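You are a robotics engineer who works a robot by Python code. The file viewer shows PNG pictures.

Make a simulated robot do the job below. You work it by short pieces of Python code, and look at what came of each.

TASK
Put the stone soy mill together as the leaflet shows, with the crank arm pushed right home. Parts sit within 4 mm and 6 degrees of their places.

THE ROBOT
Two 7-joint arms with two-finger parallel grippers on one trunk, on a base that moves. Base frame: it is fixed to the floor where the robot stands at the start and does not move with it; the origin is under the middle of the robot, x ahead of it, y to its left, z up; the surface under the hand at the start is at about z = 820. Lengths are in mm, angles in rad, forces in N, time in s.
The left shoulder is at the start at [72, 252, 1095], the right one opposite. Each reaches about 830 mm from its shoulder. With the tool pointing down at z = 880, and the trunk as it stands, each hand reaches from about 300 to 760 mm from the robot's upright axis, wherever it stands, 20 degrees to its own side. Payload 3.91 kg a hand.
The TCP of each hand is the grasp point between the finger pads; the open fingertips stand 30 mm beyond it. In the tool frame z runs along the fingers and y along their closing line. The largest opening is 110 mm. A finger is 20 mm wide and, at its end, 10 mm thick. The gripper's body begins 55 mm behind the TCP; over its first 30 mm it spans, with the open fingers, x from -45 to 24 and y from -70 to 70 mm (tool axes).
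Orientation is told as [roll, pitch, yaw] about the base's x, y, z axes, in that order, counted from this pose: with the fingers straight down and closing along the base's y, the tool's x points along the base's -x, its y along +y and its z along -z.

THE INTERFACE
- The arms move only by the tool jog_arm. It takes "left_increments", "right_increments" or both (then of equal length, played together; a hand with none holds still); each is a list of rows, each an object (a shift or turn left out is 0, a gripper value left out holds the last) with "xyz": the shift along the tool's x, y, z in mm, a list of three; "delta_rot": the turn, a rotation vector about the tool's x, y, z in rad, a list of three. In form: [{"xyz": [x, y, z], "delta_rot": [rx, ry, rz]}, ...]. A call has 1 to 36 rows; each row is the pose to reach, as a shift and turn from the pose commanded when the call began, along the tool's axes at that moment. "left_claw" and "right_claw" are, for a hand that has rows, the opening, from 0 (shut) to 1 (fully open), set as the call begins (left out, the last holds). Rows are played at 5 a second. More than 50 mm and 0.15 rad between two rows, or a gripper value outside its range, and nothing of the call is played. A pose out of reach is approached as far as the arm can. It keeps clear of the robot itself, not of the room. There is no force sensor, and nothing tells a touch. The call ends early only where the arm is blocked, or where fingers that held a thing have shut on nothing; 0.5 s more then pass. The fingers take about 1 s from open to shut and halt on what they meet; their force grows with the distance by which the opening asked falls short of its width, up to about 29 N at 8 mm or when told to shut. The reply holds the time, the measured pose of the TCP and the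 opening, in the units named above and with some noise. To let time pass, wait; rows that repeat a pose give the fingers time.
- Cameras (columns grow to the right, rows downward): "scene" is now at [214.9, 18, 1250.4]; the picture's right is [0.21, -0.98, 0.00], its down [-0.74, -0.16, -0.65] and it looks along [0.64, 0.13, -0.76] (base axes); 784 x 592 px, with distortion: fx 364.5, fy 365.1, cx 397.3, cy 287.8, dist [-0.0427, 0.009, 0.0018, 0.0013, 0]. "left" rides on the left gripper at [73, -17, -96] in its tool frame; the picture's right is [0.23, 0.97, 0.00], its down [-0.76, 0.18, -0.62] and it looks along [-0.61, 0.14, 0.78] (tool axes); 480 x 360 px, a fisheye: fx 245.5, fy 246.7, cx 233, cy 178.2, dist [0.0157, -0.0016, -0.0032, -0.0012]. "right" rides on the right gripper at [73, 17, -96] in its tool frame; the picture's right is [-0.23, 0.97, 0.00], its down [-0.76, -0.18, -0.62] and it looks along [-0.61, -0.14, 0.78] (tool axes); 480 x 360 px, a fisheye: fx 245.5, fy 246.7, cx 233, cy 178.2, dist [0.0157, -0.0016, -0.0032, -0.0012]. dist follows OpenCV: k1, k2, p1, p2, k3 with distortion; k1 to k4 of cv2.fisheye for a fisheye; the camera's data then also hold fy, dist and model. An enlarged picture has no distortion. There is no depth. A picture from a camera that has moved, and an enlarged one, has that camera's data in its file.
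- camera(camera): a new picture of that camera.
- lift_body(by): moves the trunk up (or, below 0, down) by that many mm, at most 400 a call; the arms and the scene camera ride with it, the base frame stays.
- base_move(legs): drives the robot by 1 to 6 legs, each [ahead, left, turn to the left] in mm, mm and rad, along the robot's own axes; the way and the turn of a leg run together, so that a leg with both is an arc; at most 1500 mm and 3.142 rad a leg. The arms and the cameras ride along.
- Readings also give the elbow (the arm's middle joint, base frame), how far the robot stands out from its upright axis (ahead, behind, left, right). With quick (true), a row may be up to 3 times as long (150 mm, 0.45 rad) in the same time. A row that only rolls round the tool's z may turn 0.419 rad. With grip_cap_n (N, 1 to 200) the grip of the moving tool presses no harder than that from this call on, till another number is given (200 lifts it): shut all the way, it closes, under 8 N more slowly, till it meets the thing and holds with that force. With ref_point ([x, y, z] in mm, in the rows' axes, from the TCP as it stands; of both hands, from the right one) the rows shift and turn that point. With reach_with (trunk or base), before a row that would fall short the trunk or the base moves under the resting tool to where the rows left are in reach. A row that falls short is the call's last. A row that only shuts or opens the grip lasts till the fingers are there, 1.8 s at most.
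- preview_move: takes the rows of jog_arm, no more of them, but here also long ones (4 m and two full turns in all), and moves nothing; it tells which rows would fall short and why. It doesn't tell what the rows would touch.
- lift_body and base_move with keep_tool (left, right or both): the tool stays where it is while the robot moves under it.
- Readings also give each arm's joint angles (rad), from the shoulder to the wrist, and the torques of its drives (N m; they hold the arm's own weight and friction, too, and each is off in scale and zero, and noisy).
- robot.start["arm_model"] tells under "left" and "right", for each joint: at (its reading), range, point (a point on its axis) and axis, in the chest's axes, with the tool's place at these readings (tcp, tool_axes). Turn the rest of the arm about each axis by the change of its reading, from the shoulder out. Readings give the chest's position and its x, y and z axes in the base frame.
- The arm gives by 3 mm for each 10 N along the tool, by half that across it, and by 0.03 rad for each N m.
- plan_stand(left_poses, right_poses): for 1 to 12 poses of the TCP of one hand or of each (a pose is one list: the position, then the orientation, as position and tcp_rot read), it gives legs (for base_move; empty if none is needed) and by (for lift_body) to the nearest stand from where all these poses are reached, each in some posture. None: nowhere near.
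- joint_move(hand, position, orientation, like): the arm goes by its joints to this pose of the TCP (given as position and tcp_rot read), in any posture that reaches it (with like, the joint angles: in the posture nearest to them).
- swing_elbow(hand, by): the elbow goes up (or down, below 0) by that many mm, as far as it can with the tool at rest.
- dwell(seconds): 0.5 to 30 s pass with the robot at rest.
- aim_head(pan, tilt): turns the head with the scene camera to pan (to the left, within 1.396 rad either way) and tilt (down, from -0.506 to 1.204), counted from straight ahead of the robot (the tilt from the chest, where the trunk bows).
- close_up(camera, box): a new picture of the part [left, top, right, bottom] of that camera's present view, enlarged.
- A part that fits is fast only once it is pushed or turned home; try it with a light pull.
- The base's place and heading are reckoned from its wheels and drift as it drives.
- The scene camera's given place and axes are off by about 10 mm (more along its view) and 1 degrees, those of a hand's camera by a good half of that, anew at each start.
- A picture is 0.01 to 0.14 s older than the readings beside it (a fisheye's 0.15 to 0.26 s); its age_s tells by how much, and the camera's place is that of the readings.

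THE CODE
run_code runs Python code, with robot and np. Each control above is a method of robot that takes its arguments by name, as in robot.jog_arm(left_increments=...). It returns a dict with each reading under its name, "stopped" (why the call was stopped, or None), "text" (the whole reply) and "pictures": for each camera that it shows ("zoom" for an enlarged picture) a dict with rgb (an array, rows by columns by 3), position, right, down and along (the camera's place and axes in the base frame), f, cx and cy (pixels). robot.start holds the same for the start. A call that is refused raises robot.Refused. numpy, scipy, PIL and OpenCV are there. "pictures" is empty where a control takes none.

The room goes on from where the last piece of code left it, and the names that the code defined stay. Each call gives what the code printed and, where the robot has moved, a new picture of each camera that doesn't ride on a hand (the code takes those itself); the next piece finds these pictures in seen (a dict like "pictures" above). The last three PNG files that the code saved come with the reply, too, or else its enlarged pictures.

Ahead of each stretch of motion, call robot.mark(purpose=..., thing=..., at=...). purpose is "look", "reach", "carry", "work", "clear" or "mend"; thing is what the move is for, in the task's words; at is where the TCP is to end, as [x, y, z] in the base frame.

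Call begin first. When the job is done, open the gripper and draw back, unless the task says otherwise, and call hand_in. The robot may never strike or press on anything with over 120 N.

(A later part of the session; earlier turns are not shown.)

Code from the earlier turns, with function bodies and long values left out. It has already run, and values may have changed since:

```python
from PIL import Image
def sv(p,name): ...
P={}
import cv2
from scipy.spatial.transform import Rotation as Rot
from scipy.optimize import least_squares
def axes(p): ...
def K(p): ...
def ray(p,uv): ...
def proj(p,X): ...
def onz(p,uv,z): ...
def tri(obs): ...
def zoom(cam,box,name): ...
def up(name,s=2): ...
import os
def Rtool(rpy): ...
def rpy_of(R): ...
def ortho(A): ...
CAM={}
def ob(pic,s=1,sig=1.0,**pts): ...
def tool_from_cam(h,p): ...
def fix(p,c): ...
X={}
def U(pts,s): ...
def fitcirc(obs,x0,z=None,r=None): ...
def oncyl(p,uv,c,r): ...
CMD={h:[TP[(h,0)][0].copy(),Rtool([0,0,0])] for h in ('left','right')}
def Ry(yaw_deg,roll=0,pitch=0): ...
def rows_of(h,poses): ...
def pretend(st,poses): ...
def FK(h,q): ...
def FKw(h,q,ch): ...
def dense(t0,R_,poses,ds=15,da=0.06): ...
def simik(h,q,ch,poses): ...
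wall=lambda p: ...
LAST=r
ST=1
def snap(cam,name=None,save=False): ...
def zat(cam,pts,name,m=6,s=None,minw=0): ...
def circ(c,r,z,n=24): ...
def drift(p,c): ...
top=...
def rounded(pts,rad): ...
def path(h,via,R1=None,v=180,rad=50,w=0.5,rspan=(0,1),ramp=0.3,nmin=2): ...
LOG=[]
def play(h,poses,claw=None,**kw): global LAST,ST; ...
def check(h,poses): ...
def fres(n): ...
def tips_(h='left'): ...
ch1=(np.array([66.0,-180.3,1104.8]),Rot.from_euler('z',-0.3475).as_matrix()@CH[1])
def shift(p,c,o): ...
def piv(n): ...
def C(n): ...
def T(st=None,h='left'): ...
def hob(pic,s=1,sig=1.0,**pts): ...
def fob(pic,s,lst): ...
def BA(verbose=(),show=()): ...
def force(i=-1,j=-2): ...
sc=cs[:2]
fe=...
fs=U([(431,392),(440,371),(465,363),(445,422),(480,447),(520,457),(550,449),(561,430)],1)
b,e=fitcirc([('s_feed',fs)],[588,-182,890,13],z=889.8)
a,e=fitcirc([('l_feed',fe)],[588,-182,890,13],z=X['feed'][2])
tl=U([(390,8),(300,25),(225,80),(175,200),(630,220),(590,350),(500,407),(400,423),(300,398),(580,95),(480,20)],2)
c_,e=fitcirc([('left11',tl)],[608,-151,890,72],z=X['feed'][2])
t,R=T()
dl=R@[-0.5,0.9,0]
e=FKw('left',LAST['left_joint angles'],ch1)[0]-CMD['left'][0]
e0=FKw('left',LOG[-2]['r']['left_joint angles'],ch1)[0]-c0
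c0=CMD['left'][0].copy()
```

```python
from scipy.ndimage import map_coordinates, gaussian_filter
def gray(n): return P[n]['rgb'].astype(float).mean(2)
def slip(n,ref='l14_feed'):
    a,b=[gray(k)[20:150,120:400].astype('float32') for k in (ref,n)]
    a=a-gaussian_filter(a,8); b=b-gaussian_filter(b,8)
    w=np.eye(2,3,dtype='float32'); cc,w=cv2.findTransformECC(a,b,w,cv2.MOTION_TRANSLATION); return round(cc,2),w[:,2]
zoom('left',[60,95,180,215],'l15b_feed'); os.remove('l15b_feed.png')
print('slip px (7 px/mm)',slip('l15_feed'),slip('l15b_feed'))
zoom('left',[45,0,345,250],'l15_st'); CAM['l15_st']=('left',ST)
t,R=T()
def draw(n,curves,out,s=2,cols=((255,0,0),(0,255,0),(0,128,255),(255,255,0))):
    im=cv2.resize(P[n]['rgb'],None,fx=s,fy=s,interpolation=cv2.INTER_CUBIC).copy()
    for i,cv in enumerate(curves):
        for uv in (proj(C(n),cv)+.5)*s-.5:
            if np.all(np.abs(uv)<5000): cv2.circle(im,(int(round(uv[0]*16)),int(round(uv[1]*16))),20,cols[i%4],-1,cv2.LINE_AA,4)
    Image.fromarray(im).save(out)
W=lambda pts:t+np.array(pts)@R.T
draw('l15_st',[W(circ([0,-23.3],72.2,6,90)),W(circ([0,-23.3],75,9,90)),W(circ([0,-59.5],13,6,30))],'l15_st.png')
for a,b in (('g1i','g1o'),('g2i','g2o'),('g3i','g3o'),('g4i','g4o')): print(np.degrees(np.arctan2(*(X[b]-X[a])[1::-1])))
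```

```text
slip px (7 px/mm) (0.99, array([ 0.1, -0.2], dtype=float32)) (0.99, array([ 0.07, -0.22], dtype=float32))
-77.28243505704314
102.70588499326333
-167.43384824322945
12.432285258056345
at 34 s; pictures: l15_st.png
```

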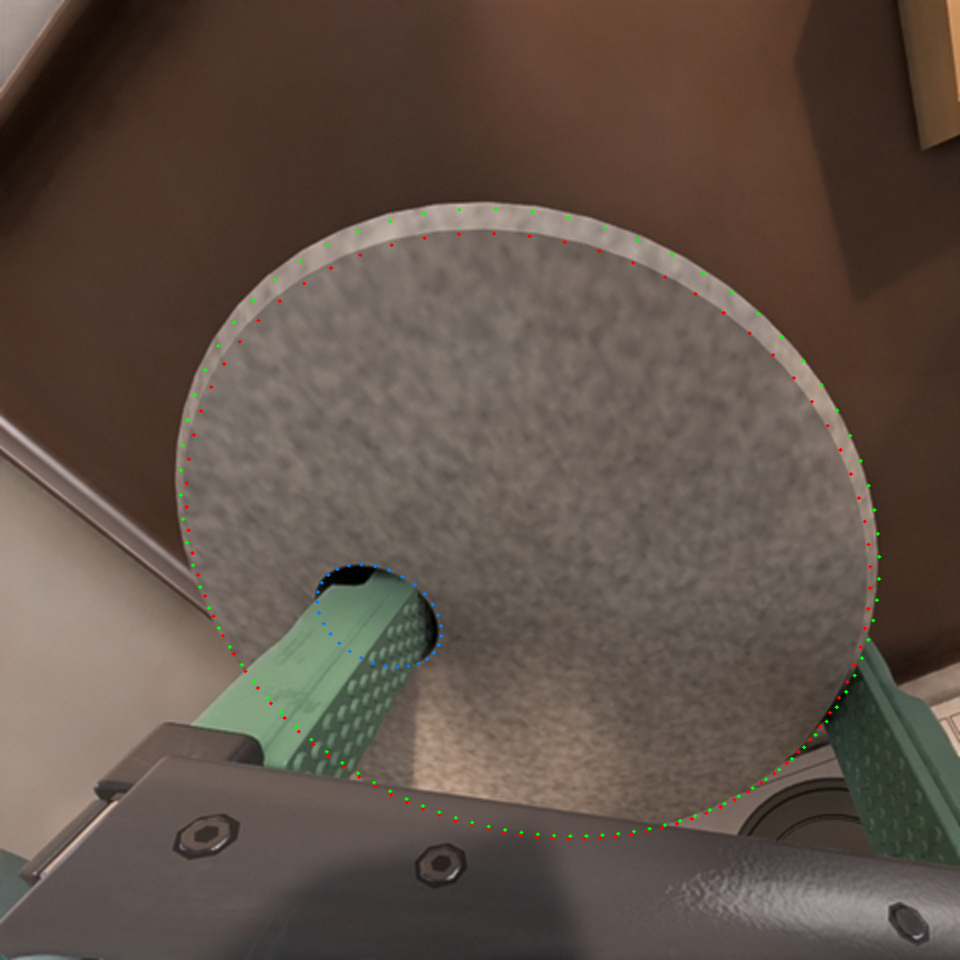

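```python
Rst=Ry(12.6); Rc=Rtool([-0.0195,0,np.radians(12.6)])
g=X['hole']-Rst@[0.5,-23.7,0]+[-1.2,-1.0,0]; g[2]=1013
c0=CMD['left'][0].copy()
pp=path('left',[[c0[0]-10,c0[1]+5,1040],[g[0],g[1],1036],g],Rc,v=125,rad=[50,20],rspan=(0.12,0.95),ramp=0.25)
print(g,len(pp))
for t_,R_ in pp:
    c=t_+R_@[0,-23.7,70.5]-[0,0,11]
    if np.linalg.norm(c[:2]-X['han'][:2])<110: print('over handle, gap',round(c[2]-X['han'][2],1),end='; ')
if check('left',pp):
    robot.mark(purpose='carry',thing='upper stone',at=[g[0],g[1],975])
    play('left',pp)
    zoom('left',[60,95,180,215],'l16_feed'); os.remove('l16_feed.png'); print('slip',slip('l16_feed'))
    snap('left',save=True)
    zat('scene',np.r_[circ(X['hole'],75,1010),circ(X['hole'],75,890)],'s16_st',m=4)
```

```text
[ 512.27  322.65 1013.  ] 31
over handle, gap 29.6; over handle, gap 29.4; over handle, gap 29.2; over handle, gap 29.0; over handle, gap 28.9; over handle, gap 28.7; over handle, gap 28.5; over handle, gap 28.3; every row is in reach
ST 16 t 42.6 rows 31 stopped None []
 cmd [ 512.27  322.65 1013.  ] cam [ 514.92  325.58 1003.49] read [514.4, 324.5, 1003.8] err [ 2.66  2.93 -9.51] rot err mrad [16.97 10.82  2.37]
 open 101.8 q [-0.812, 1.321, 1.698, 1.77, 1.587, -1.934, 0.518] tau [10.11, 5.51, 17.55, 0.53, 0.6, 0.03, -0.04] elbow [230.5, 379.1, 1086.0] wall 183 chest [67.6, -179.0, 1104.5]
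slip (0.98, array([ 0.04, -0.37], dtype=float32))
s16_st f 1782.3
at 44 s; pictures: scene, left16.png, s16_st.png
```

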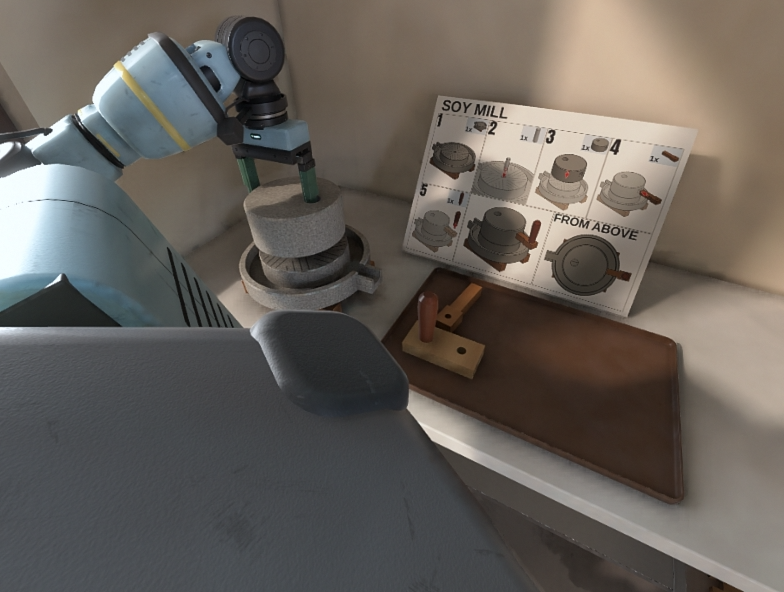

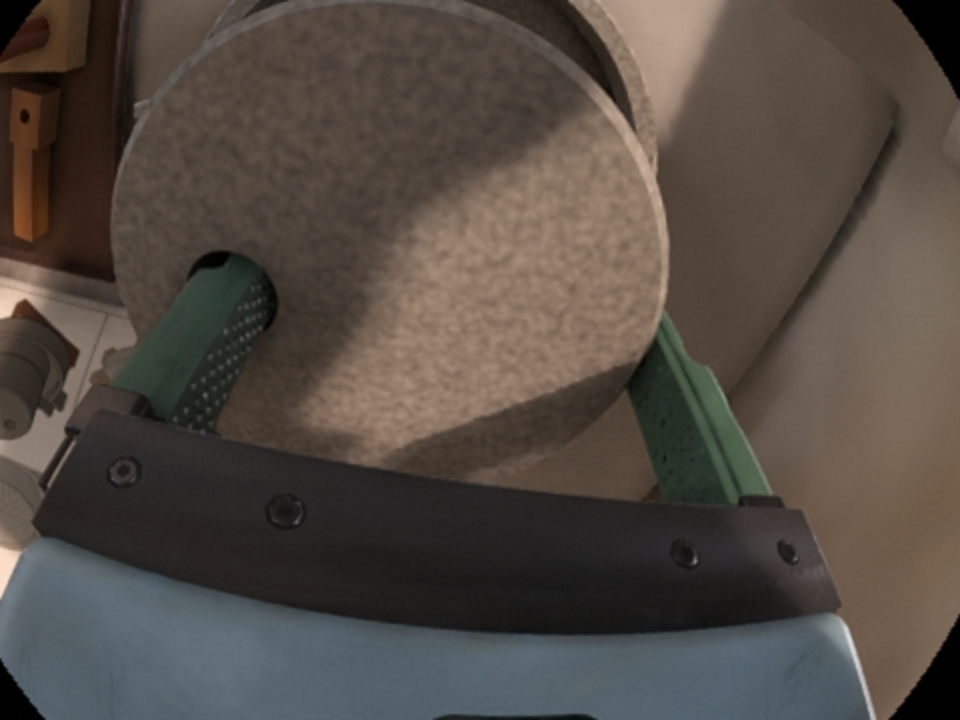

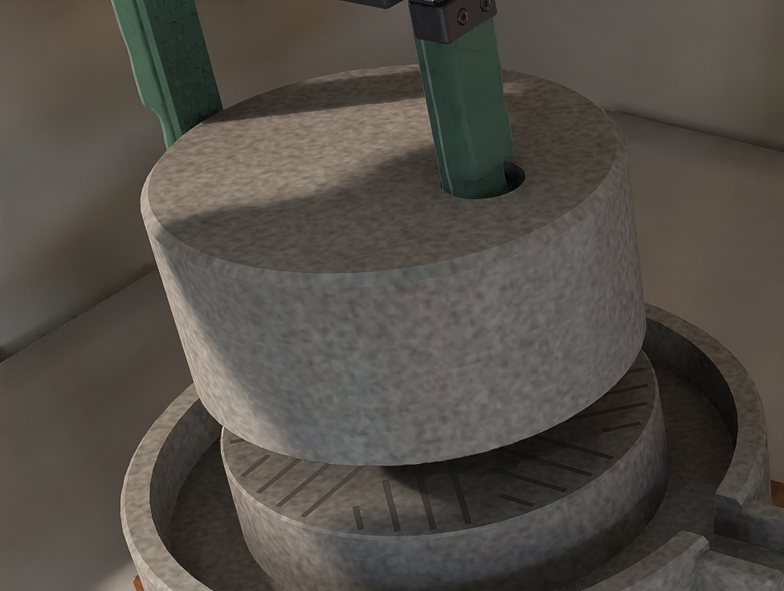

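```python
def zb(cam,box,name,s=2):
    n=snap(cam); zoom(cam,box,name); CAM[name]=CAM[n]
    if cam!='scene': up(name,s)
zb('left',[60,0,345,110],'l16_rim')
zb('left',[0,5,60,125],'l16_cr')
zat('scene',np.r_[circ(X['hole'],76,945),circ(X['hole'],76,895)],'s16_gap',m=3)
t,R=T(); print(t,rpy_of(R)*1000,'bottom centre',t+R@[0.5,-23.7,70.5],'from reading',LAST['left_position']+R@[0.5,-23.7,70.5],X['hole'])
```

```text
s16_gap f 2662.9
[ 514.92  325.58 1003.49] [ -0.57   6.84 222.35] bottom centre [519.2  302.21 933.01] from reading [518.68 301.13 933.32] [518.15 300.42 904.02]
at 47 s; pictures: l16_rim.png, l16_cr.png, s16_gap.png
```

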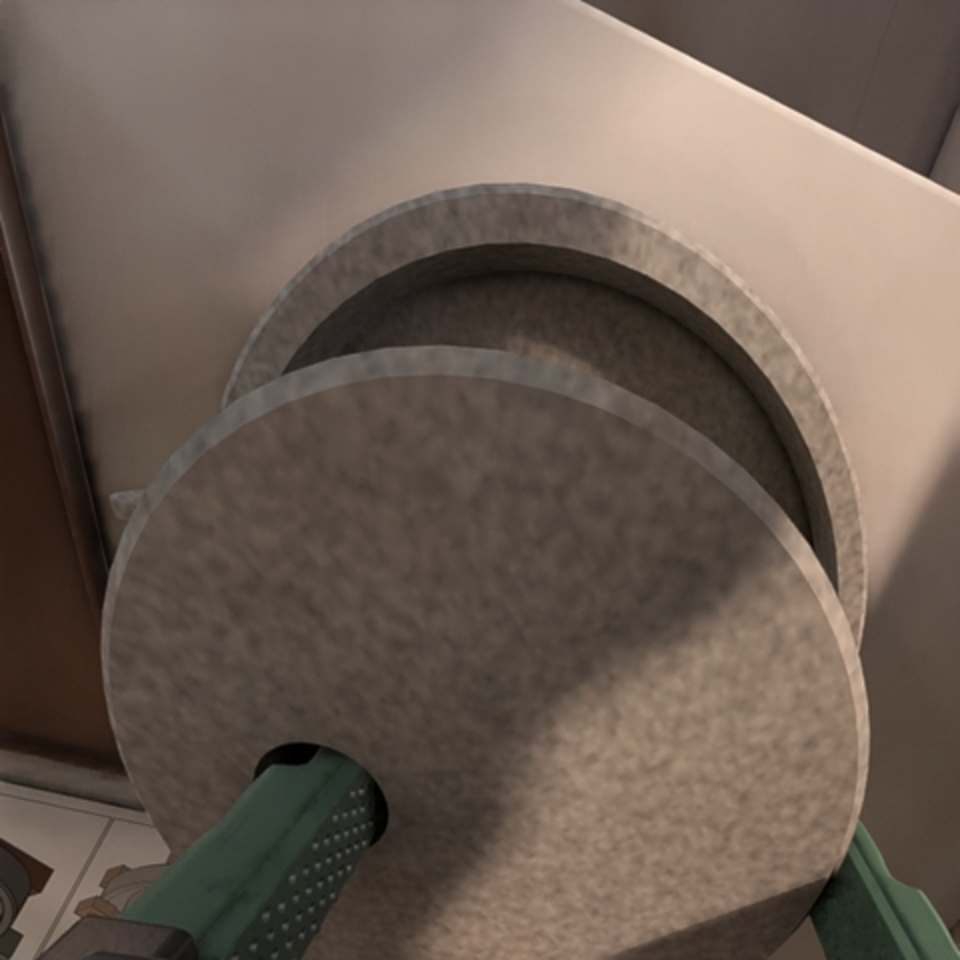

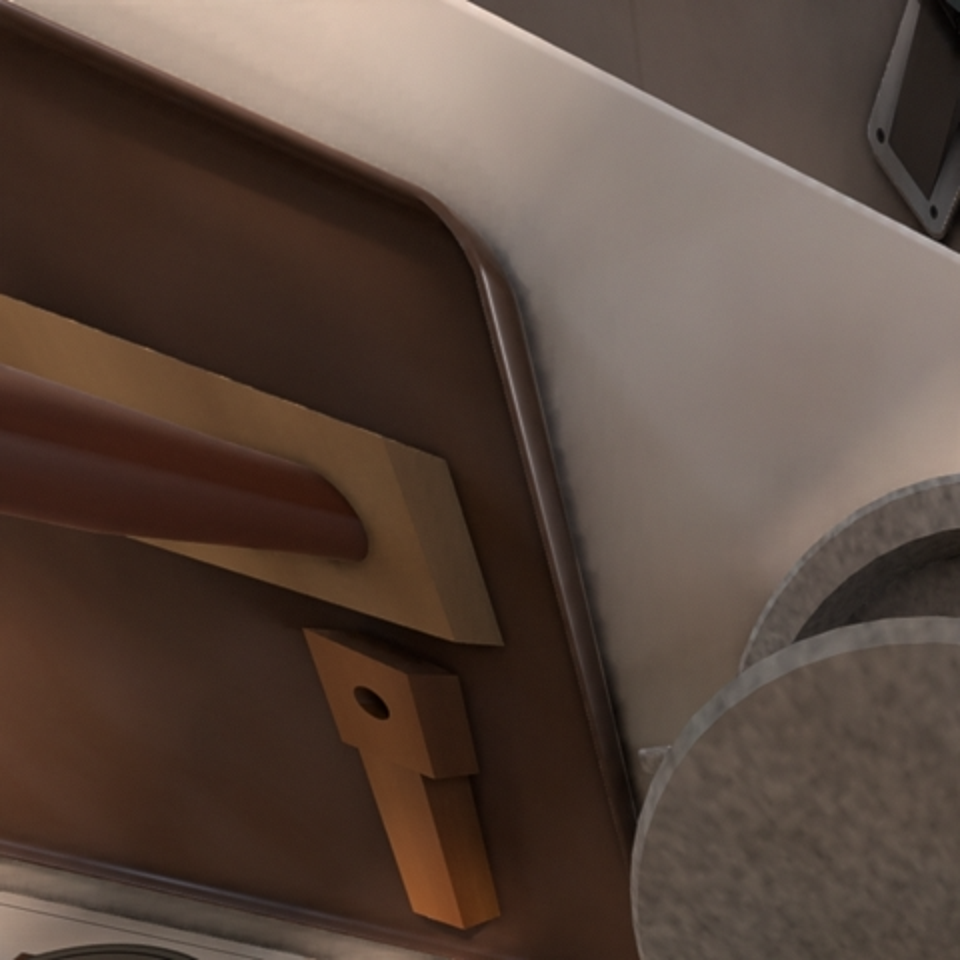

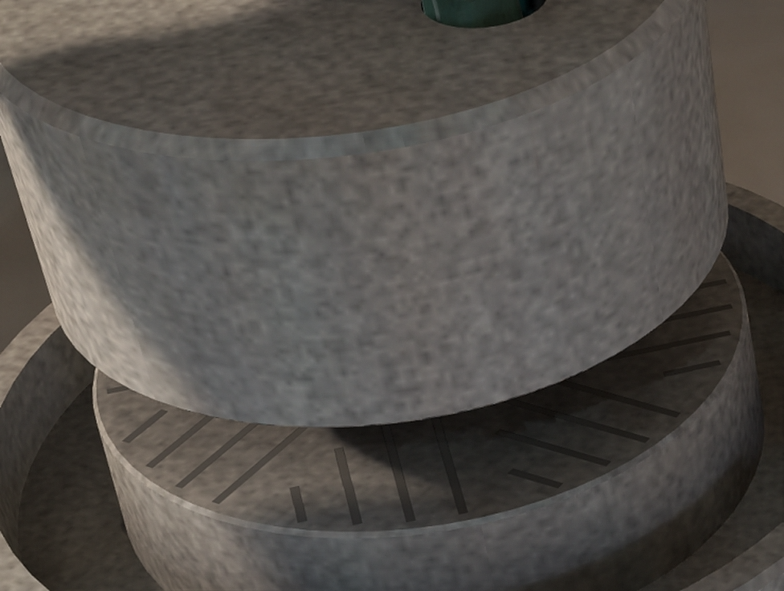

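```python
ob('l16_cr',2,0.7,BFL=(454,641),bNL=(446,460),ch=(372,703),cNR=(303,628),cFR=(342,742),cFL=(436,779),tR=(415,911),tL=(464,930))
ob('s16_gap',1,1.2,g1o=(678,413),g3o=(217,501))
BA(['hole'],['l16_cr','s16_gap'])
def edges(n,pts,w=4,sign=0,minc=3):
    # refine a projected polyline to image edges; returns uv, normal offset
    uv=proj(C(n),pts); im=np.stack([gaussian_filter(P[n]['rgb'][...,k].astype(float),0.8) for k in range(3)]); Hh,Ww=im.shape[1:]
    tg=np.gradient(uv,axis=0); tg/=np.linalg.norm(tg,axis=1,keepdims=True); nr=np.c_[-tg[:,1],tg[:,0]]
    s=np.arange(-w,w+.01,.25); out=[]
    for p,a,b in zip(uv,tg,nr):
        if not(w+4<p[0]<Ww-w-4 and w+4<p[1]<Hh-w-4): continue
        q=p+s[:,None,None]*b+np.arange(-3,4)[None,:,None]*a
        pr=np.array([map_coordinates(im[k],[q[...,1],q[...,0]],order=1).mean(1) for k in range(3)])
        gk=np.gradient(gaussian_filter(pr,(0,2)),s,axis=1); g_=np.linalg.norm(gk,axis=0)/1.73 if sign==0 else sign*gk.mean(0)
        i=np.argmax(g_)
        if 0<i<len(s)-1 and g_[i]>minc: out.append(p+b*(s[i]+.125*(g_[i-1]-g_[i+1])/(g_[i-1]-2*g_[i]+g_[i+1])))
    return np.array(out).reshape(-1,2)
def arc(c,r,z,a0,a1,n=60): a=np.radians(np.linspace(a0,a1,n)); return np.c_[c[0]+r*np.cos(a),c[1]+r*np.sin(a),np.full(n,z)]
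def rfit(obs,x0,free=(0,1,2,3)):
    x=np.array(x0,float); free=list(free)
    def f(v):
        x[free]=v; return np.concatenate([np.linalg.norm(onz(C(n),uv,x[2])[:,:2]-x[:2],axis=1)-x[3] for n,uv in obs])
    s=least_squares(f,x[free],loss='cauchy',f_scale=0.3); f(s.x); return x.copy(),round(float(np.median(np.abs(s.fun))),2),len(s.fun)
h=X['hole']
man=[('l_base',U([(545,186),(400,224),(280,350),(700,232),(820,370),(855,530)],2)),('s_base',U([(52,330),(100,415),(280,461),(450,423),(580,330),(420,61),(637,190)],1)),('s1_base',U([(13,390),(100,520),(380,580),(600,530),(770,300)],1))]
ri=rfit(man,[h[0],h[1],886,102],(2,3)); print(ri)
au=[(n,edges(n,arc(h,ri[0][3],ri[0][2],-60,265,120),3,minc=6)) for n in ['l_base','s_base','s1_base','l1_base','left5']]
ri=rfit(au,ri[0]); print('inner rim',ri); RI=ri[0]
for a in au: print(a[0],rfit([a],RI,(0,1)))
e=edges('l16_rim',arc(h,RI[3],RI[2],115,235),4,minc=5); print('now',rfit([('l16_rim',e)],RI,(0,1)),rfit([('l16_rim',e)],RI,(0,1,2)))
t,R=T(); print(t,rpy_of(R)*1000,'bottom centre',t+R@[0.5,-23.7,70.5])
W=lambda pts:t+np.array(pts)@R.T
draw('s16_st',[W(circ([.5,-23.7],72.2,6,90)),W(circ([.5,-23.7],75,69,90)),circ(h,73.5,h[2],90),circ(RI,RI[3],RI[2],90)],'o1.png',s=1.5)
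```

```text
cost 55.7 496 left [ 0.65 -0.6   3.76 -2.38  1.42 -0.85] [0.22 0.41 0.48 1.91 1.38 0.92] finger [ 9.73  0.79 29.92]
hole [518.33 300.25 904.22] [0.5  0.49 0.71]
l16_cr BFL,bNL,ch,cNR,cFR,cFL,tR,tL [ 0.63  0.37 -0.21 -0.25  0.06 -0.06  0.08 -0.05  0.72 -0.55 -0.62 -0.22
 -0.37  0.53  0.27 -0.51]
s16_gap g1o,g3o [-0.07  0.27  0.01 -0.24]
(array([518.33, 300.25, 889.12, 101.46]), 0.42, 18)
inner rim (array([518.46, 299.95, 889.5 , 101.57]), 0.18, 518)
l_base (array([518.45, 300.05, 889.5 , 101.57]), 0.11, 117)
s_base (array([518.61, 300.36, 889.5 , 101.57]), 0.16, 116)
s1_base (array([518.41, 299.97, 889.5 , 101.57]), 0.12, 114)
l1_base (array([518.46, 299.67, 889.5 , 101.57]), 0.09, 99)
left5 (array([517.79, 299.68, 889.5 , 101.57]), 0.18, 72)
now (array([518.7 , 299.75, 889.5 , 101.57]), 0.03, 58) (array([518.74, 299.75, 889.65, 101.57]), 0.03, 58)
[ 514.07  325.14 1003.15] [  0.53   7.2  221.69] bottom centre [518.29 301.84 932.64]
at 47 s; pictures: o1.png
```

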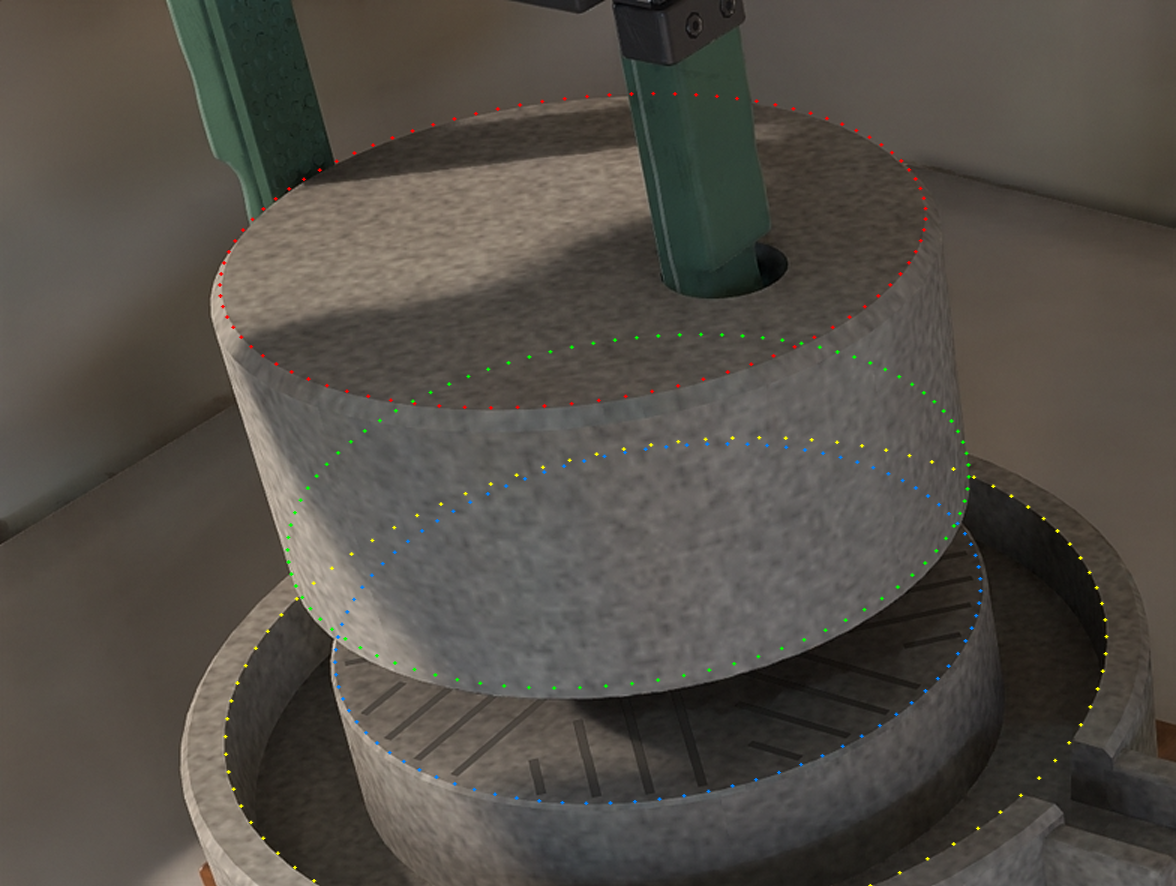

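```python
def near(n,c,half=70):
    a=np.degrees(np.arctan2(*(C(n)['position'][:2]-c[:2])[::-1])); return a-half,a+half
pics=['s_st','r_st','l_st','l1_st','s1_st']
for n in pics:
    m=[o for o in top if o[0]==n]; x=rfit(m,[608,-151,889.5,72.2],(0,1,3))[0]
    x=rfit([(n,edges(n,arc(x,x[3],x[2],0,360,150),3,minc=3))],x,(0,1,3)); print(n,x)
et=[]
for n in pics:
    m=[o for o in top if o[0]==n]; x=rfit(m,[608,-151,889.5,72.2],(0,1,3))[0]; et.append((n,edges(n,arc(x,x[3],x[2],0,360,150),3,minc=3)))
TOP=rfit(et,[608,-151,889.5,72.2]); print('top',TOP); TOP=TOP[0]
eb=[(n,edges(n,arc(TOP,75,824,*near(n,TOP,60)),6,minc=4)) for n in pics]
print('bot',rfit(eb,[TOP[0],TOP[1],824,75]))
for a in eb: print(a[0],rfit([a],[TOP[0],TOP[1],824,75],(2,3)))
# lower stone
el=[(n,edges(n,arc(h,73.5,h[2],*(np.array(near(n,h,70))+180)),3,minc=4)) for n in ['l_base','s_base','s1_base','l1_base']]
print('lower top',rfit(el,[h[0],h[1],h[2],73.5],(2,3)))
```

```text
s_st (array([ 608.11, -150.81,  889.5 ,   72.  ]), 0.04, 134)
r_st (array([ 608.52, -150.92,  889.5 ,   72.26]), 0.08, 140)
l_st (array([ 608.42, -150.44,  889.5 ,   71.85]), 0.05, 85)
l1_st (array([ 608.31, -150.78,  889.5 ,   71.94]), 0.1, 128)
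s1_st (array([ 608.38, -150.83,  889.5 ,   72.11]), 0.05, 137)
top (array([ 608.47, -150.89,  889.33,   72.1 ]), 0.1, 624)
bot (array([ 608.27, -150.84,  824.28,   74.95]), 0.06, 300)
s_st (array([ 608.47, -150.89,  824.06,   75.02]), 0.03, 60)
r_st (array([ 608.47, -150.89,  824.18,   75.  ]), 0.07, 60)
l_st (array([ 608.47, -150.89,  823.96,   74.79]), 0.06, 60)
l1_st (array([ 608.47, -150.89,  823.19,   75.  ]), 0.1, 60)
s1_st (array([ 608.47, -150.89,  824.27,   75.07]), 0.03, 60)
lower top (array([518.33, 300.25, 904.07,  74.39]), 0.19, 240)
at 47 s; pictures: none, as the robot has not moved
```

```python
def stone_fit(spec,c0,R_):
    # spec: (pic, r, height above bottom, a0, a1, w, minc); pose = bottom centre + tilt
    x=np.r_[c0,R_]
    def Wd(x,pts): return x[:3]+pts@Rot.from_rotvec([x[3]/1000,x[4]/1000,0]).as_matrix().T
    for it in range(2):
        E=[(n,r_,z,edges(n,Wd(x,arc([0,0],r_,z,a0,a1,80)),w if it==0 else min(w,2.5),minc=mc)) for n,r_,z,a0,a1,w,mc in spec]
        def f(x,det=False):
            Rm=Rot.from_rotvec([x[3]/1000,x[4]/1000,0]).as_matrix(); out=[]
            for n,r_,z,uv in E:
                p=C(n); o=Rm.T@(p['position']-x[:3]); dd=ray(p,uv)@Rm; q=o+dd*((z-o[2])/dd[:,2])[:,None]
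                out.append(np.linalg.norm(q[:,:2],axis=1)-r_)
            return out if det else np.concatenate(out)
        x=least_squares(f,x,loss='cauchy',f_scale=0.2).x
    print([(e[0],len(o),round(float(np.median(o)),2),round(float(np.median(np.abs(o))),2)) for e,o in zip(E,f(x,True))])
    return x
zb('left',[45,0,345,250],'l16_st'); os.remove('l16_st.png')
a0,a1=near('s16_st',h,75)
x=stone_fit([('l16_rim',72,65,105,275,4,3),('l16_rim',75,62,125,255,4,3),('l16_st',72,65,40,85,3,3),('s16_st',72,65,0,360,3,2),('s16_st',75,0,a0,a1,4,3),('s16_gap',75,0,a0,a1,5,3)],t+R@[.5,-23.7,71],[-1,7])
print('stone',x,'in tool',R.T@(x[:3]-t),'tool tilt',1000*Rot.from_matrix(R@Ry(12.7).T).as_rotvec())
for n in ['s16_st','s16_gap']:
    print(n,'rim',rfit([(n,edges(n,arc(h,RI[3],RI[2],-60,265,160),3,minc=5))],RI,(0,1)))
```

```text
[('l16_rim', 80, -0.16, 0.24), ('l16_rim', 77, -0.15, 0.19), ('l16_st', 73, 0.04, 0.18), ('s16_st', 72, -0.04, 0.11), ('s16_st', 80, -0.01, 0.16), ('s16_gap', 80, 0.21, 0.25)]
stone [518.16 301.68 931.65   1.47   8.34] in tool [  0.65 -23.83  71.49] tool tilt [-1.06  7.14  0.03]
s16_st rim (array([518.22, 299.77, 889.5 , 101.57]), 0.1, 69)
s16_gap rim (array([518.07, 299.74, 889.5 , 101.57]), 0.09, 22)
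at 49 s; pictures: 166_zoom.png
```

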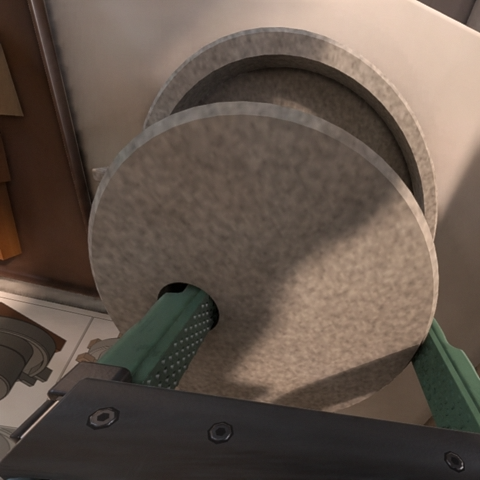

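```python
c0,Rc0=CMD['left'][0].copy(),CMD['left'][1]
dR=Rot.from_rotvec([-0.001,-0.007,0]).as_matrix(); arm=t-x[:3]
dl=np.array([0.25,-1.8,0])+(dR@arm-arm); print(dl)
robot.mark(purpose='carry',thing='upper stone',at=[513.8,323.3,975.5])
play('left',path('left',[c0+dl+[0,0,-4],c0+dl+[0,0,-16]],dR@Rc0,v=20,rad=2,rspan=(0,0.35))); force()
eF=lambda L:FKw('left',L['r']['left_joint angles'],ch1)[0]-L['cmd'][0]
if eF(LOG[-1])[2]-eF(LOG[-2])[2]<2.5:
    play('left',path('left',[c0+dl+[0,0,-38]],v=20)); force(-1,-3)
zoom('left',[60,95,180,215],'l18_feed'); os.remove('l18_feed.png'); print('slip',slip('l18_feed'))
zb('left',[60,0,345,110],'l18_rim')
zat('scene',np.r_[circ(X['hole'],75,985),circ(X['hole'],85,880)],'s18_st',m=4)
```

```text
[-0.25 -1.73 -0.05]
ST 17 t 51.1 rows 6 stopped None []
 cmd [512.02 320.93 996.95] cam [512.99 323.31 985.34] read [514.4, 322.1, 987.1] err [  0.97   2.39 -11.61] rot err mrad [15.67 10.15  1.79]
 open 101.8 q [-0.817, 1.3, 1.655, 1.796, 1.581, -1.878, 0.522] tau [10.67, 5.66, 17.82, 0.82, 0.54, 0.33, -0.06] elbow [221.7, 376.5, 1084.8] wall 185 chest [67.6, -179.1, 1104.5]
 force on hand [-0.4  0.4 -1.2] FK-cmd [ 0.89  0.54 -9.48] ref [ 1.09  0.89 -9.07]
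ST 18 t 53.0 rows 8 stopped None []
 cmd [512.02 320.93 974.95] cam [514.15 323.15 974.8 ] read [514.7, 320.9, 977.4] err [ 2.13  2.23 -0.15] rot err mrad [17.07  8.38  1.89]
 open 101.8 q [-0.819, 1.292, 1.621, 1.798, 1.573, -1.843, 0.515] tau [5.19, 5.73, 8.19, 1.5, 1.26, 0.73, 0.16] elbow [222.7, 379.0, 1084.0] wall 182 chest [66.1, -179.8, 1106.2]
 force on hand [-3.2  5.4 27.7] FK-cmd [1.91 1.64 0.46] ref [ 1.09  0.89 -9.07]
slip (0.97, array([ 0.06, -0.09], dtype=float32))
s18_st f 1865.6
at 55 s; pictures: scene, l18_rim.png, s18_st.png
```

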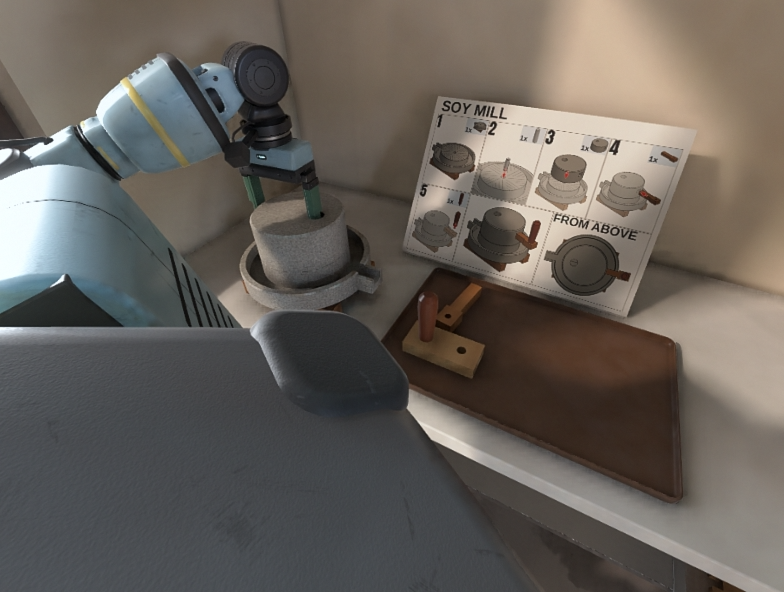

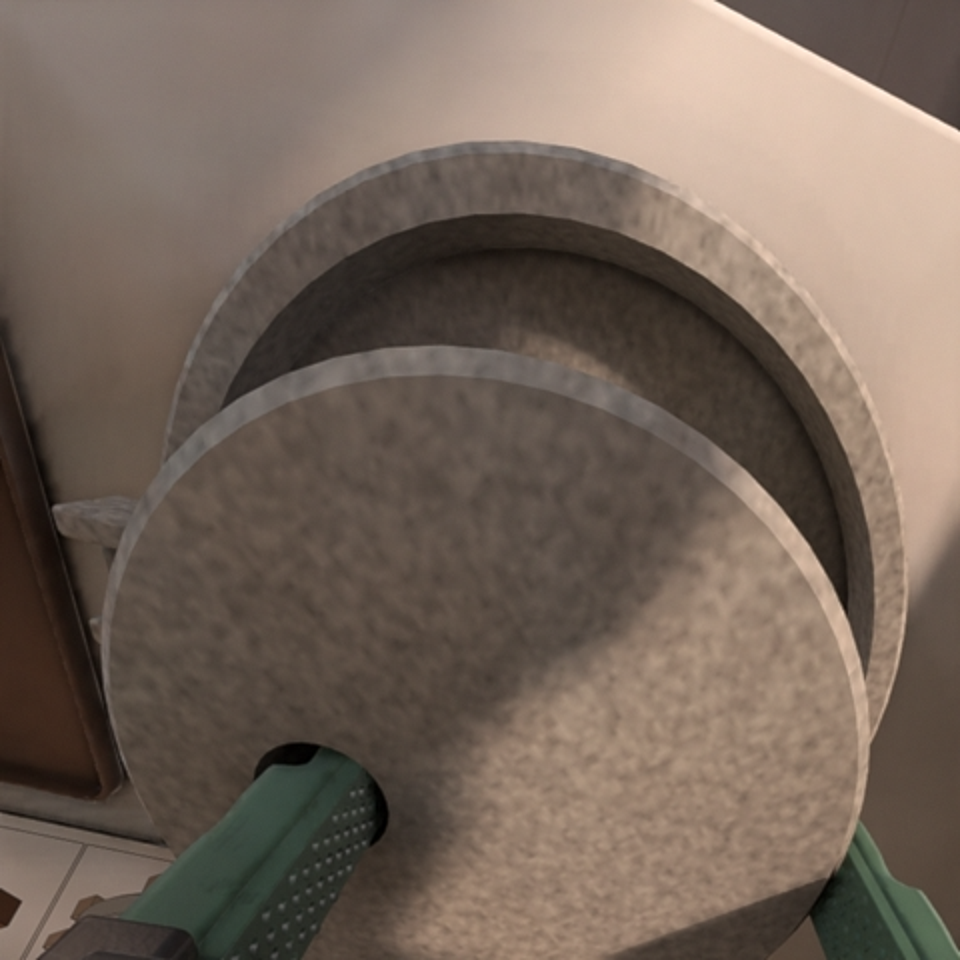

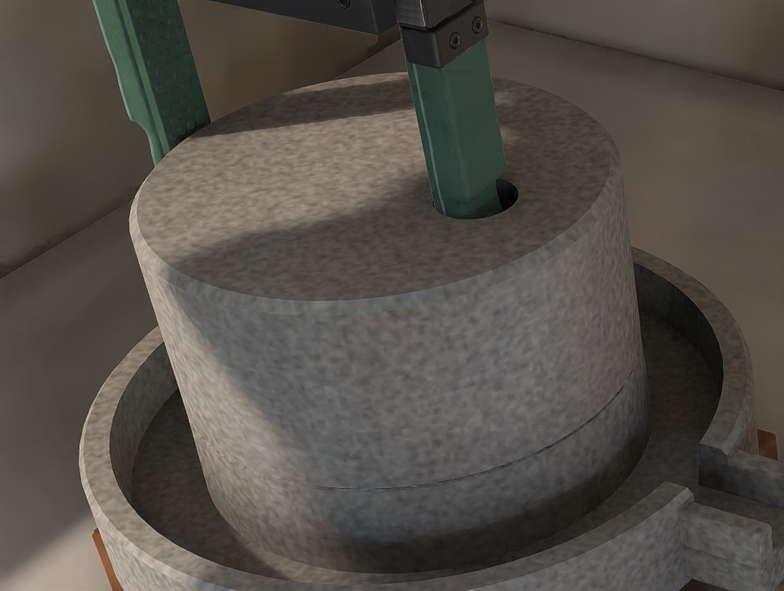

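```python
c0=CMD['left'][0].copy()+[1.0,1.0,0]
robot.mark(purpose='clear',thing='upper stone',at=[c0[0],c0[1],1012])
play('left',[(c0,Rtool([0,-0.004,np.radians(12.6)]))],claw=0.98)
play('left',path('left',[c0+[0,0,36]],v=70))
tipc=(X['tL']+X['tR'])/2; endc=(X['cNL']+X['cNR'])/2; ax=(tipc-endc)/np.linalg.norm(tipc-endc); cy=np.degrees(np.arctan2(ax[1],ax[0])); print(tipc,endc,cy)
g=tipc-59*ax+[-0.7,-0.3,0]; g[2]=886
pp=path('left',[c0+[0,0,50],[g[0],g[1],1000],g],Ry(cy),v=200,rad=[14,70])
if check('left',pp):
    robot.mark(purpose='reach',thing='crank arm',at=[g[0],g[1],857])
    play('left',pp,claw=0.4)
    snap('left',save=True)
    ck=[X[k] for k in ['tL','tR','cNL','cNR']]
    zat('left',ck+tips_(),'l21_cr',m=8)
    zat('scene',ck+tips_()+[X['cNR']-[0,0,20],X['han']],'s21_cr',m=8)
```

```text
ST 19 t 55.4 rows 1 stopped None []
 cmd [513.02 321.93 974.95] cam [514.17 324.45 974.22] read [515.1, 320.7, 977.2] err [ 1.15  2.52 -0.72] rot err mrad [ 0.08 -0.38 -0.83]
 open 107.9 q [-0.817, 1.293, 1.62, 1.798, 1.567, -1.841, 0.515] tau [4.05, 3.36, 7.84, 0.41, -0.03, -0.12, -0.15] elbow [222.9, 381.9, 1085.2] wall 179 chest [65.8, -180.2, 1106.2]
ST 20 t 56.6 rows 4 stopped None []
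 cmd [ 513.02  321.93 1010.95] cam [ 512.22  324.32 1009.81] read [514.3, 323.8, 1011.9] err [-0.8   2.39 -1.14] rot err mrad [-2.81 -0.06 -0.21]
 open 107.9 q [-0.771, 1.326, 1.688, 1.768, 1.58, -1.955, 0.517] tau [3.97, 5.18, 8.05, 0.29, 0.01, -0.22, -0.02] elbow [232.9, 378.5, 1086.9] wall 184 chest [65.8, -180.3, 1106.1]
[670.41  41.32 843.37] [558.35  41.12 843.37] 0.10165897596986423
every row is in reach
ST 21 t 59.8 rows 15 stopped None []
 cmd [610.71  40.91 886.  ] cam [613.58  41.89 885.11] read [611.4, 40.6, 886.9] err [ 2.88  0.98 -0.89] rot err mrad [0.21 2.64 1.93]
 open 44.1 q [-0.843, 1.976, 1.262, 1.799, 1.623, -1.436, 0.967] tau [12.89, 2.05, 8.27, 0.01, -0.03, -0.03, 0.0] elbow [411.3, 273.7, 1119.1] wall 316 chest [65.6, -180.8, 1103.7]
l21_cr f 588.8
s21_cr f 3123.5
at 60 s; pictures: scene, left21.png, l21_cr.png, s21_cr.png
```

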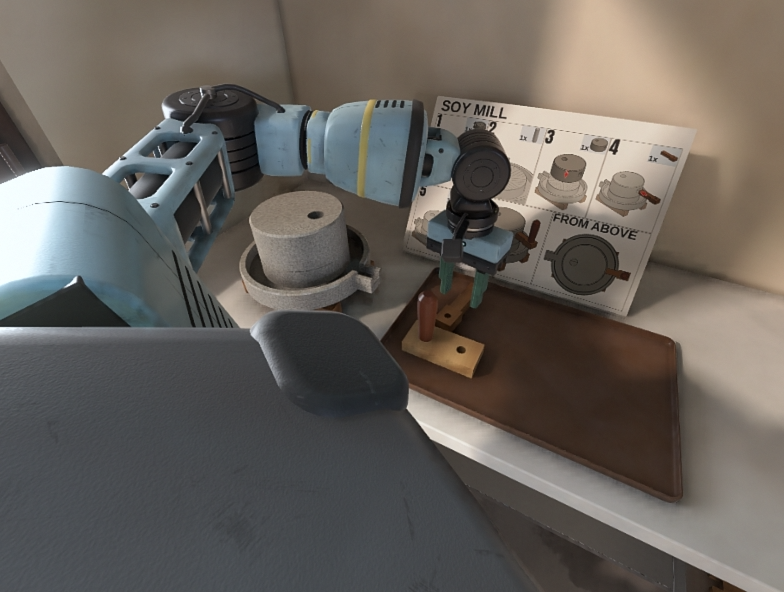

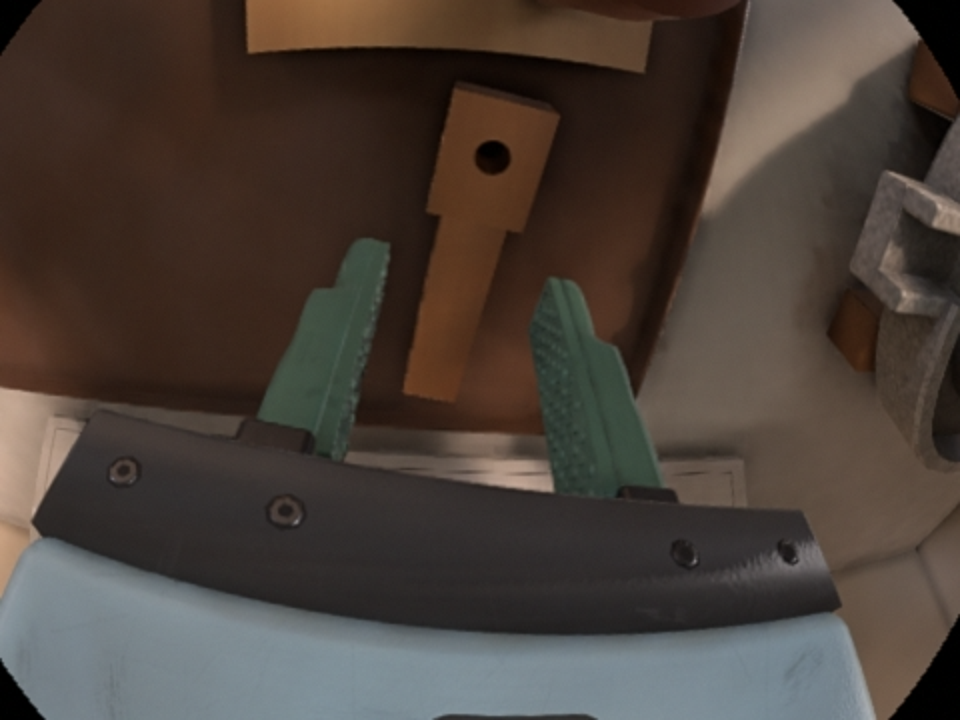

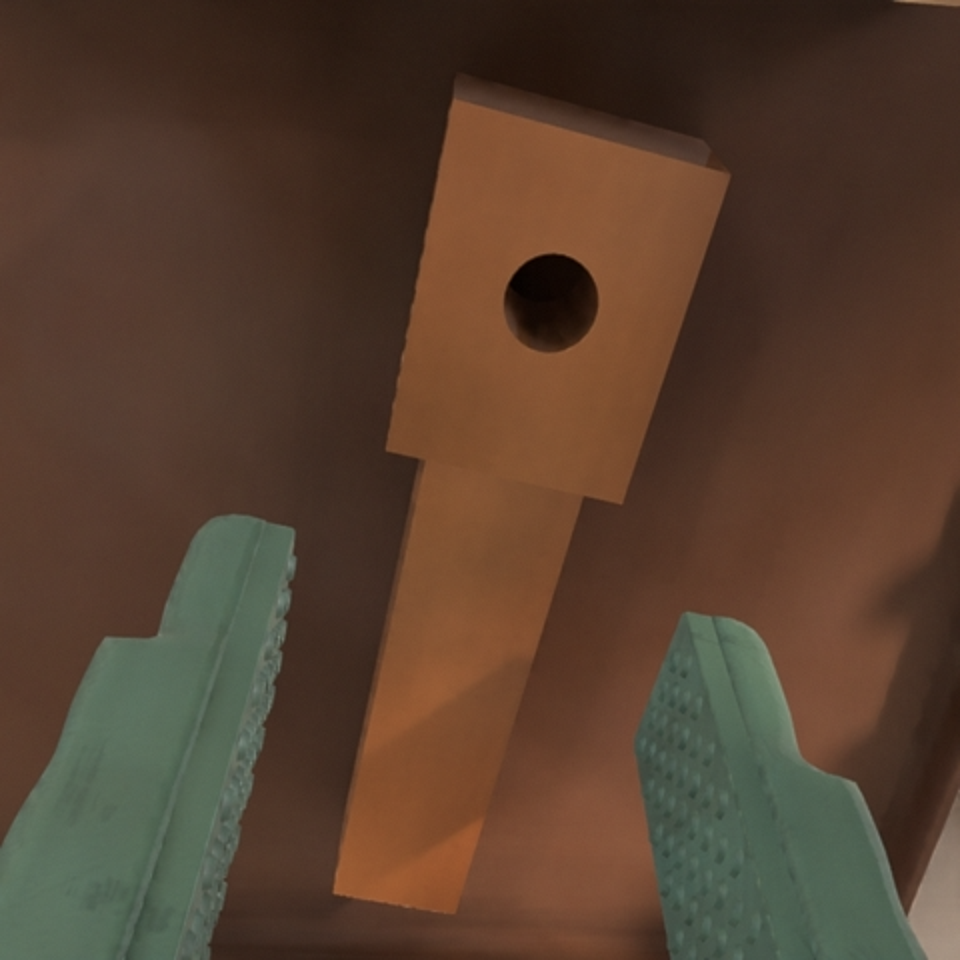

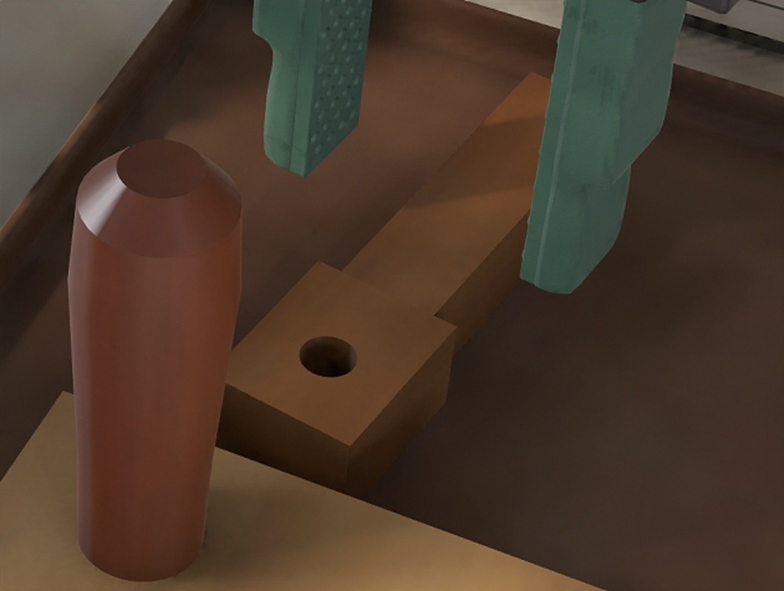

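```python
ob('l21_cr',2,0.7,cNR=(452,98),cNL=(731,174),cFR=(386,450),cFL=(622,504),ch=(551,303.5),tR=(337,893),tL=(456,913))
ob('left21',2,0.5,BFR=(249,53),BFL=(644,73))
ob('s21_cr',1,1.2,ch=(328,356.5),cNR=(350,446),cFR=(457,326),cFL=(319,262),tL=(531,72),BFL=(63,391),han=(162.5,168.5))
fob('s21_cr',1,[(1,1,(304,177)),(-1,1,(357,125)),(1,-1,(520,277))]); fob('l21_cr',2,[(1,-1,(295,529)),(1,1,(686,612)),(-1,1,(634,738))])
BA(['ch','tL','tR','han'],['l21_cr','s21_cr','left21'])
t,R=T(); print(t)
for k in ['ch','cFL','cFR','tL','tR']: print(k,R.T@(X[k]-t))
# leaflet plane
S0,S1=C('scene0'),C('scene1')
LP=np.array([tri([(S0,a),(S1,b)])[0] for a,b in [((342,217),(402,249)),((578,220),(627,316)),((336.5,23.5),(438,96))]]); print(LP)
e1=LP[1]-LP[0]; e1/=np.linalg.norm(e1); nn=np.cross(e1,LP[2]-LP[0]); nn/=np.linalg.norm(nn); e2=np.cross(nn,e1)
def onleaf(n,uv):
    p=C(n); dd=ray(p,uv); q=p['position']+dd*(((LP[0]-p['position'])@nn)/(dd@nn))[:,None]-LP[0]; return np.c_[q@e1,q@e2]
cc=onleaf('l_above',[(262,243)])[0]
gx,gy=np.meshgrid(np.linspace(-95,95,950),np.linspace(30,-30,300))
Wp=LP[0]+(cc[0]+gx.ravel())[:,None]*e1+(cc[1]+gy.ravel())[:,None]*e2
ims=[]
for n in ['l_above','s_rf1']:
    uv=proj(C(n),Wp).reshape(300,950,2).astype('float32'); ims.append(cv2.remap(P[n]['rgb'],uv[...,0],uv[...,1],cv2.INTER_CUBIC))
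Image.fromarray(np.vstack(ims)).save('rect.png')
zat('scene',np.r_[circ(X['hole'],75,975),circ(X['hole'],85,880)],'s21_st',m=4)
```

```text
cost 83.1 555 left [ 0.69 -0.66  3.28 -3.63  1.29 -0.68] [0.21 0.41 0.47 1.83 1.33 0.91] finger [ 9.73  0.92 29.92]
ch [575.44  41.14 843.31] [0.4  0.36 0.71]
tL [670.45  51.26 843.3 ] [0.53 0.39 0.71]
tR [670.28  31.57 843.28] [0.54 0.4  0.71]
han [518.64  44.57 928.09] [0.37 0.35 0.67]
l21_cr cNR,cNL,cFR,cFL,ch,tR,tL [ 0.53 -0.12  0.12 -0.08  0.07  0.61  0.34  0.01  0.44  0.06 -1.16  1.15
 -0.25  2.14]
left21 BFR,BFL [-1.45 -0.42  1.13 -0.19]
s21_cr ch,cNR,cFR,cFL,tL,BFL,han [ 0.23  0.55  0.51  0.31 -0.57  1.18  0.03 -0.23 -0.11  0.62  0.69  0.32
 -0.71  0.32]
s21_cr finger [ 0.19 -1.96]
s21_cr finger [ 0.29 -2.75]
s21_cr finger [-0.51 -2.02]
l21_cr finger [ 0.94 -0.25]
l21_cr finger [-1.35 -0.74]
l21_cr finger [-0.41  2.09]
[611.33  40.87 887.96]
ch [35.81  0.36 44.72]
cFL [14.82 15.23 44.71]
cFR [ 14.86 -14.62  44.64]
tL [-59.23  10.23  44.55]
tR [-59.01  -9.46  44.58]
[[ 708.45  233.13  816.01]
 [ 776.5  -189.39  820.12]
 [ 851.77  254.15 1083.5 ]]
s21_st f 1952.5
at 60 s; pictures: rect.png, s21_st.png
```

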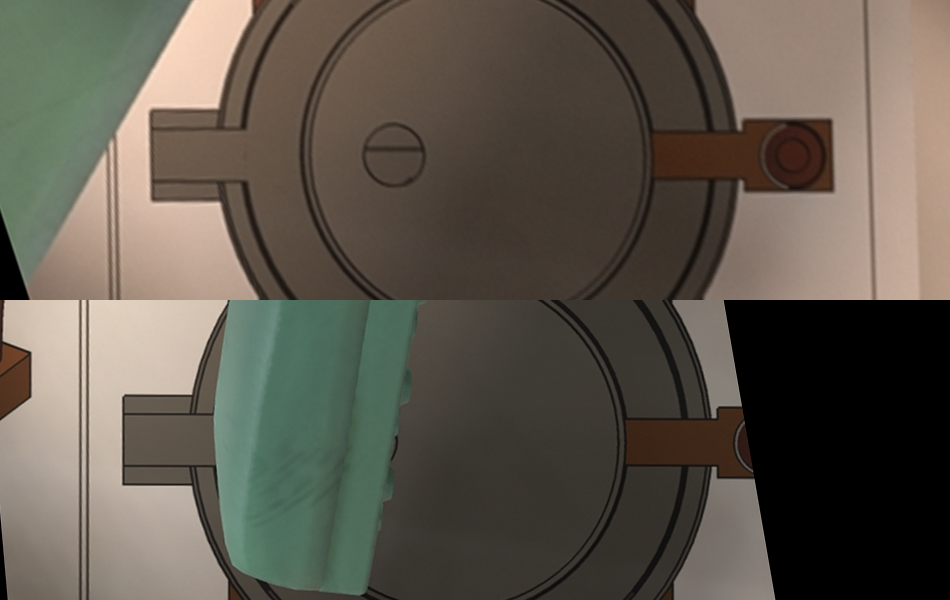

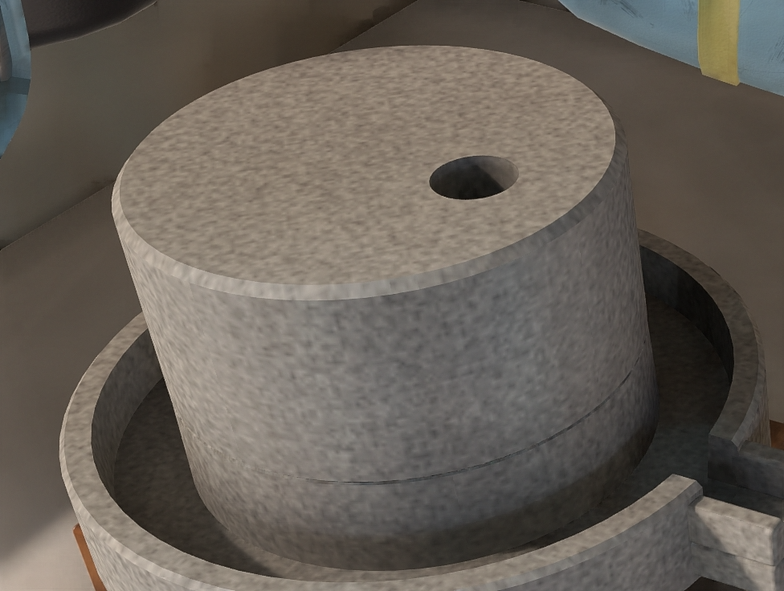

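```python
g=CMD['left'][0]+[0,0.3,-31]
robot.mark(purpose='reach',thing='crank arm',at=g.tolist())
play('left',path('left',[g],v=60)); force()
play('left',[tuple(CMD['left'])],claw=0); force()
snap('left',save=True)
zat('left',ck+tips_(),'l23_cr',m=10)
h=X['hole']
ST2=rfit([('s21_st',edges('s21_st',arc(h,72,h[2]+65,0,360,150),3,minc=2))],[h[0],h[1],h[2]+65,72],(0,1,3)); print(ST2)
F2=rfit([('s21_st',U([(429,181),(450,162),(485,155),(518,171),(500,192),(465,199)],1))],[h[0],h[1]-36,h[2]+65,13],(0,1,3)); print(F2)
v=ST2[0][:2]-F2[0][:2]; print(np.linalg.norm(v),np.degrees(np.arctan2(v[1],v[0])),h)
```

```text
ST 22 t 61.1 rows 4 stopped None []
 cmd [610.71  41.21 855.  ] cam [612.22  42.18 855.06] read [611.5, 41.8, 855.9] err [1.51 0.97 0.06] rot err mrad [0.22 3.36 1.76]
 open 44.1 q [-0.869, 1.991, 1.187, 1.787, 1.599, -1.342, 0.97] tau [13.58, 2.2, 8.72, 0.12, 0.02, -0.04, -0.1] elbow [417.8, 271.9, 1114.7] wall 319 chest [65.0, -180.0, 1107.3]
 force on hand [ 0.3  0.2 -1.6] FK-cmd [ 1.11  0.65 -3.35] ref [1.71 0.46 0.78]
ST 23 t 61.6 rows 1 stopped None []
 cmd [610.71  41.21 855.  ] cam [612.24  42.05 854.87] read [611.5, 41.7, 855.7] err [ 1.54  0.83 -0.13] rot err mrad [-0.13  3.07  1.8 ]
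 open 19.0 q [-0.869, 1.991, 1.187, 1.787, 1.597, -1.342, 0.97] tau [14.02, 2.18, 8.29, -0.38, 0.03, -0.12, -0.08] elbow [417.8, 271.9, 1114.7] wall 319 chest [65.0, -180.0, 1107.3]
 force on hand [-0.8 -0.6  0.1] FK-cmd [ 1.42  0.86 -3.35] ref [ 1.11  0.65 -3.35]
l23_cr f 526.6
(array([519.44, 301.21, 969.03,  72.26]), 0.06, 149)
(array([528.19, 266.16, 969.03,  12.87]), 0.04, 6)
36.12693796623351 104.02365703354236 [518.41 300.42 904.03]
at 62 s; pictures: scene, left23.png, l23_cr.png
```

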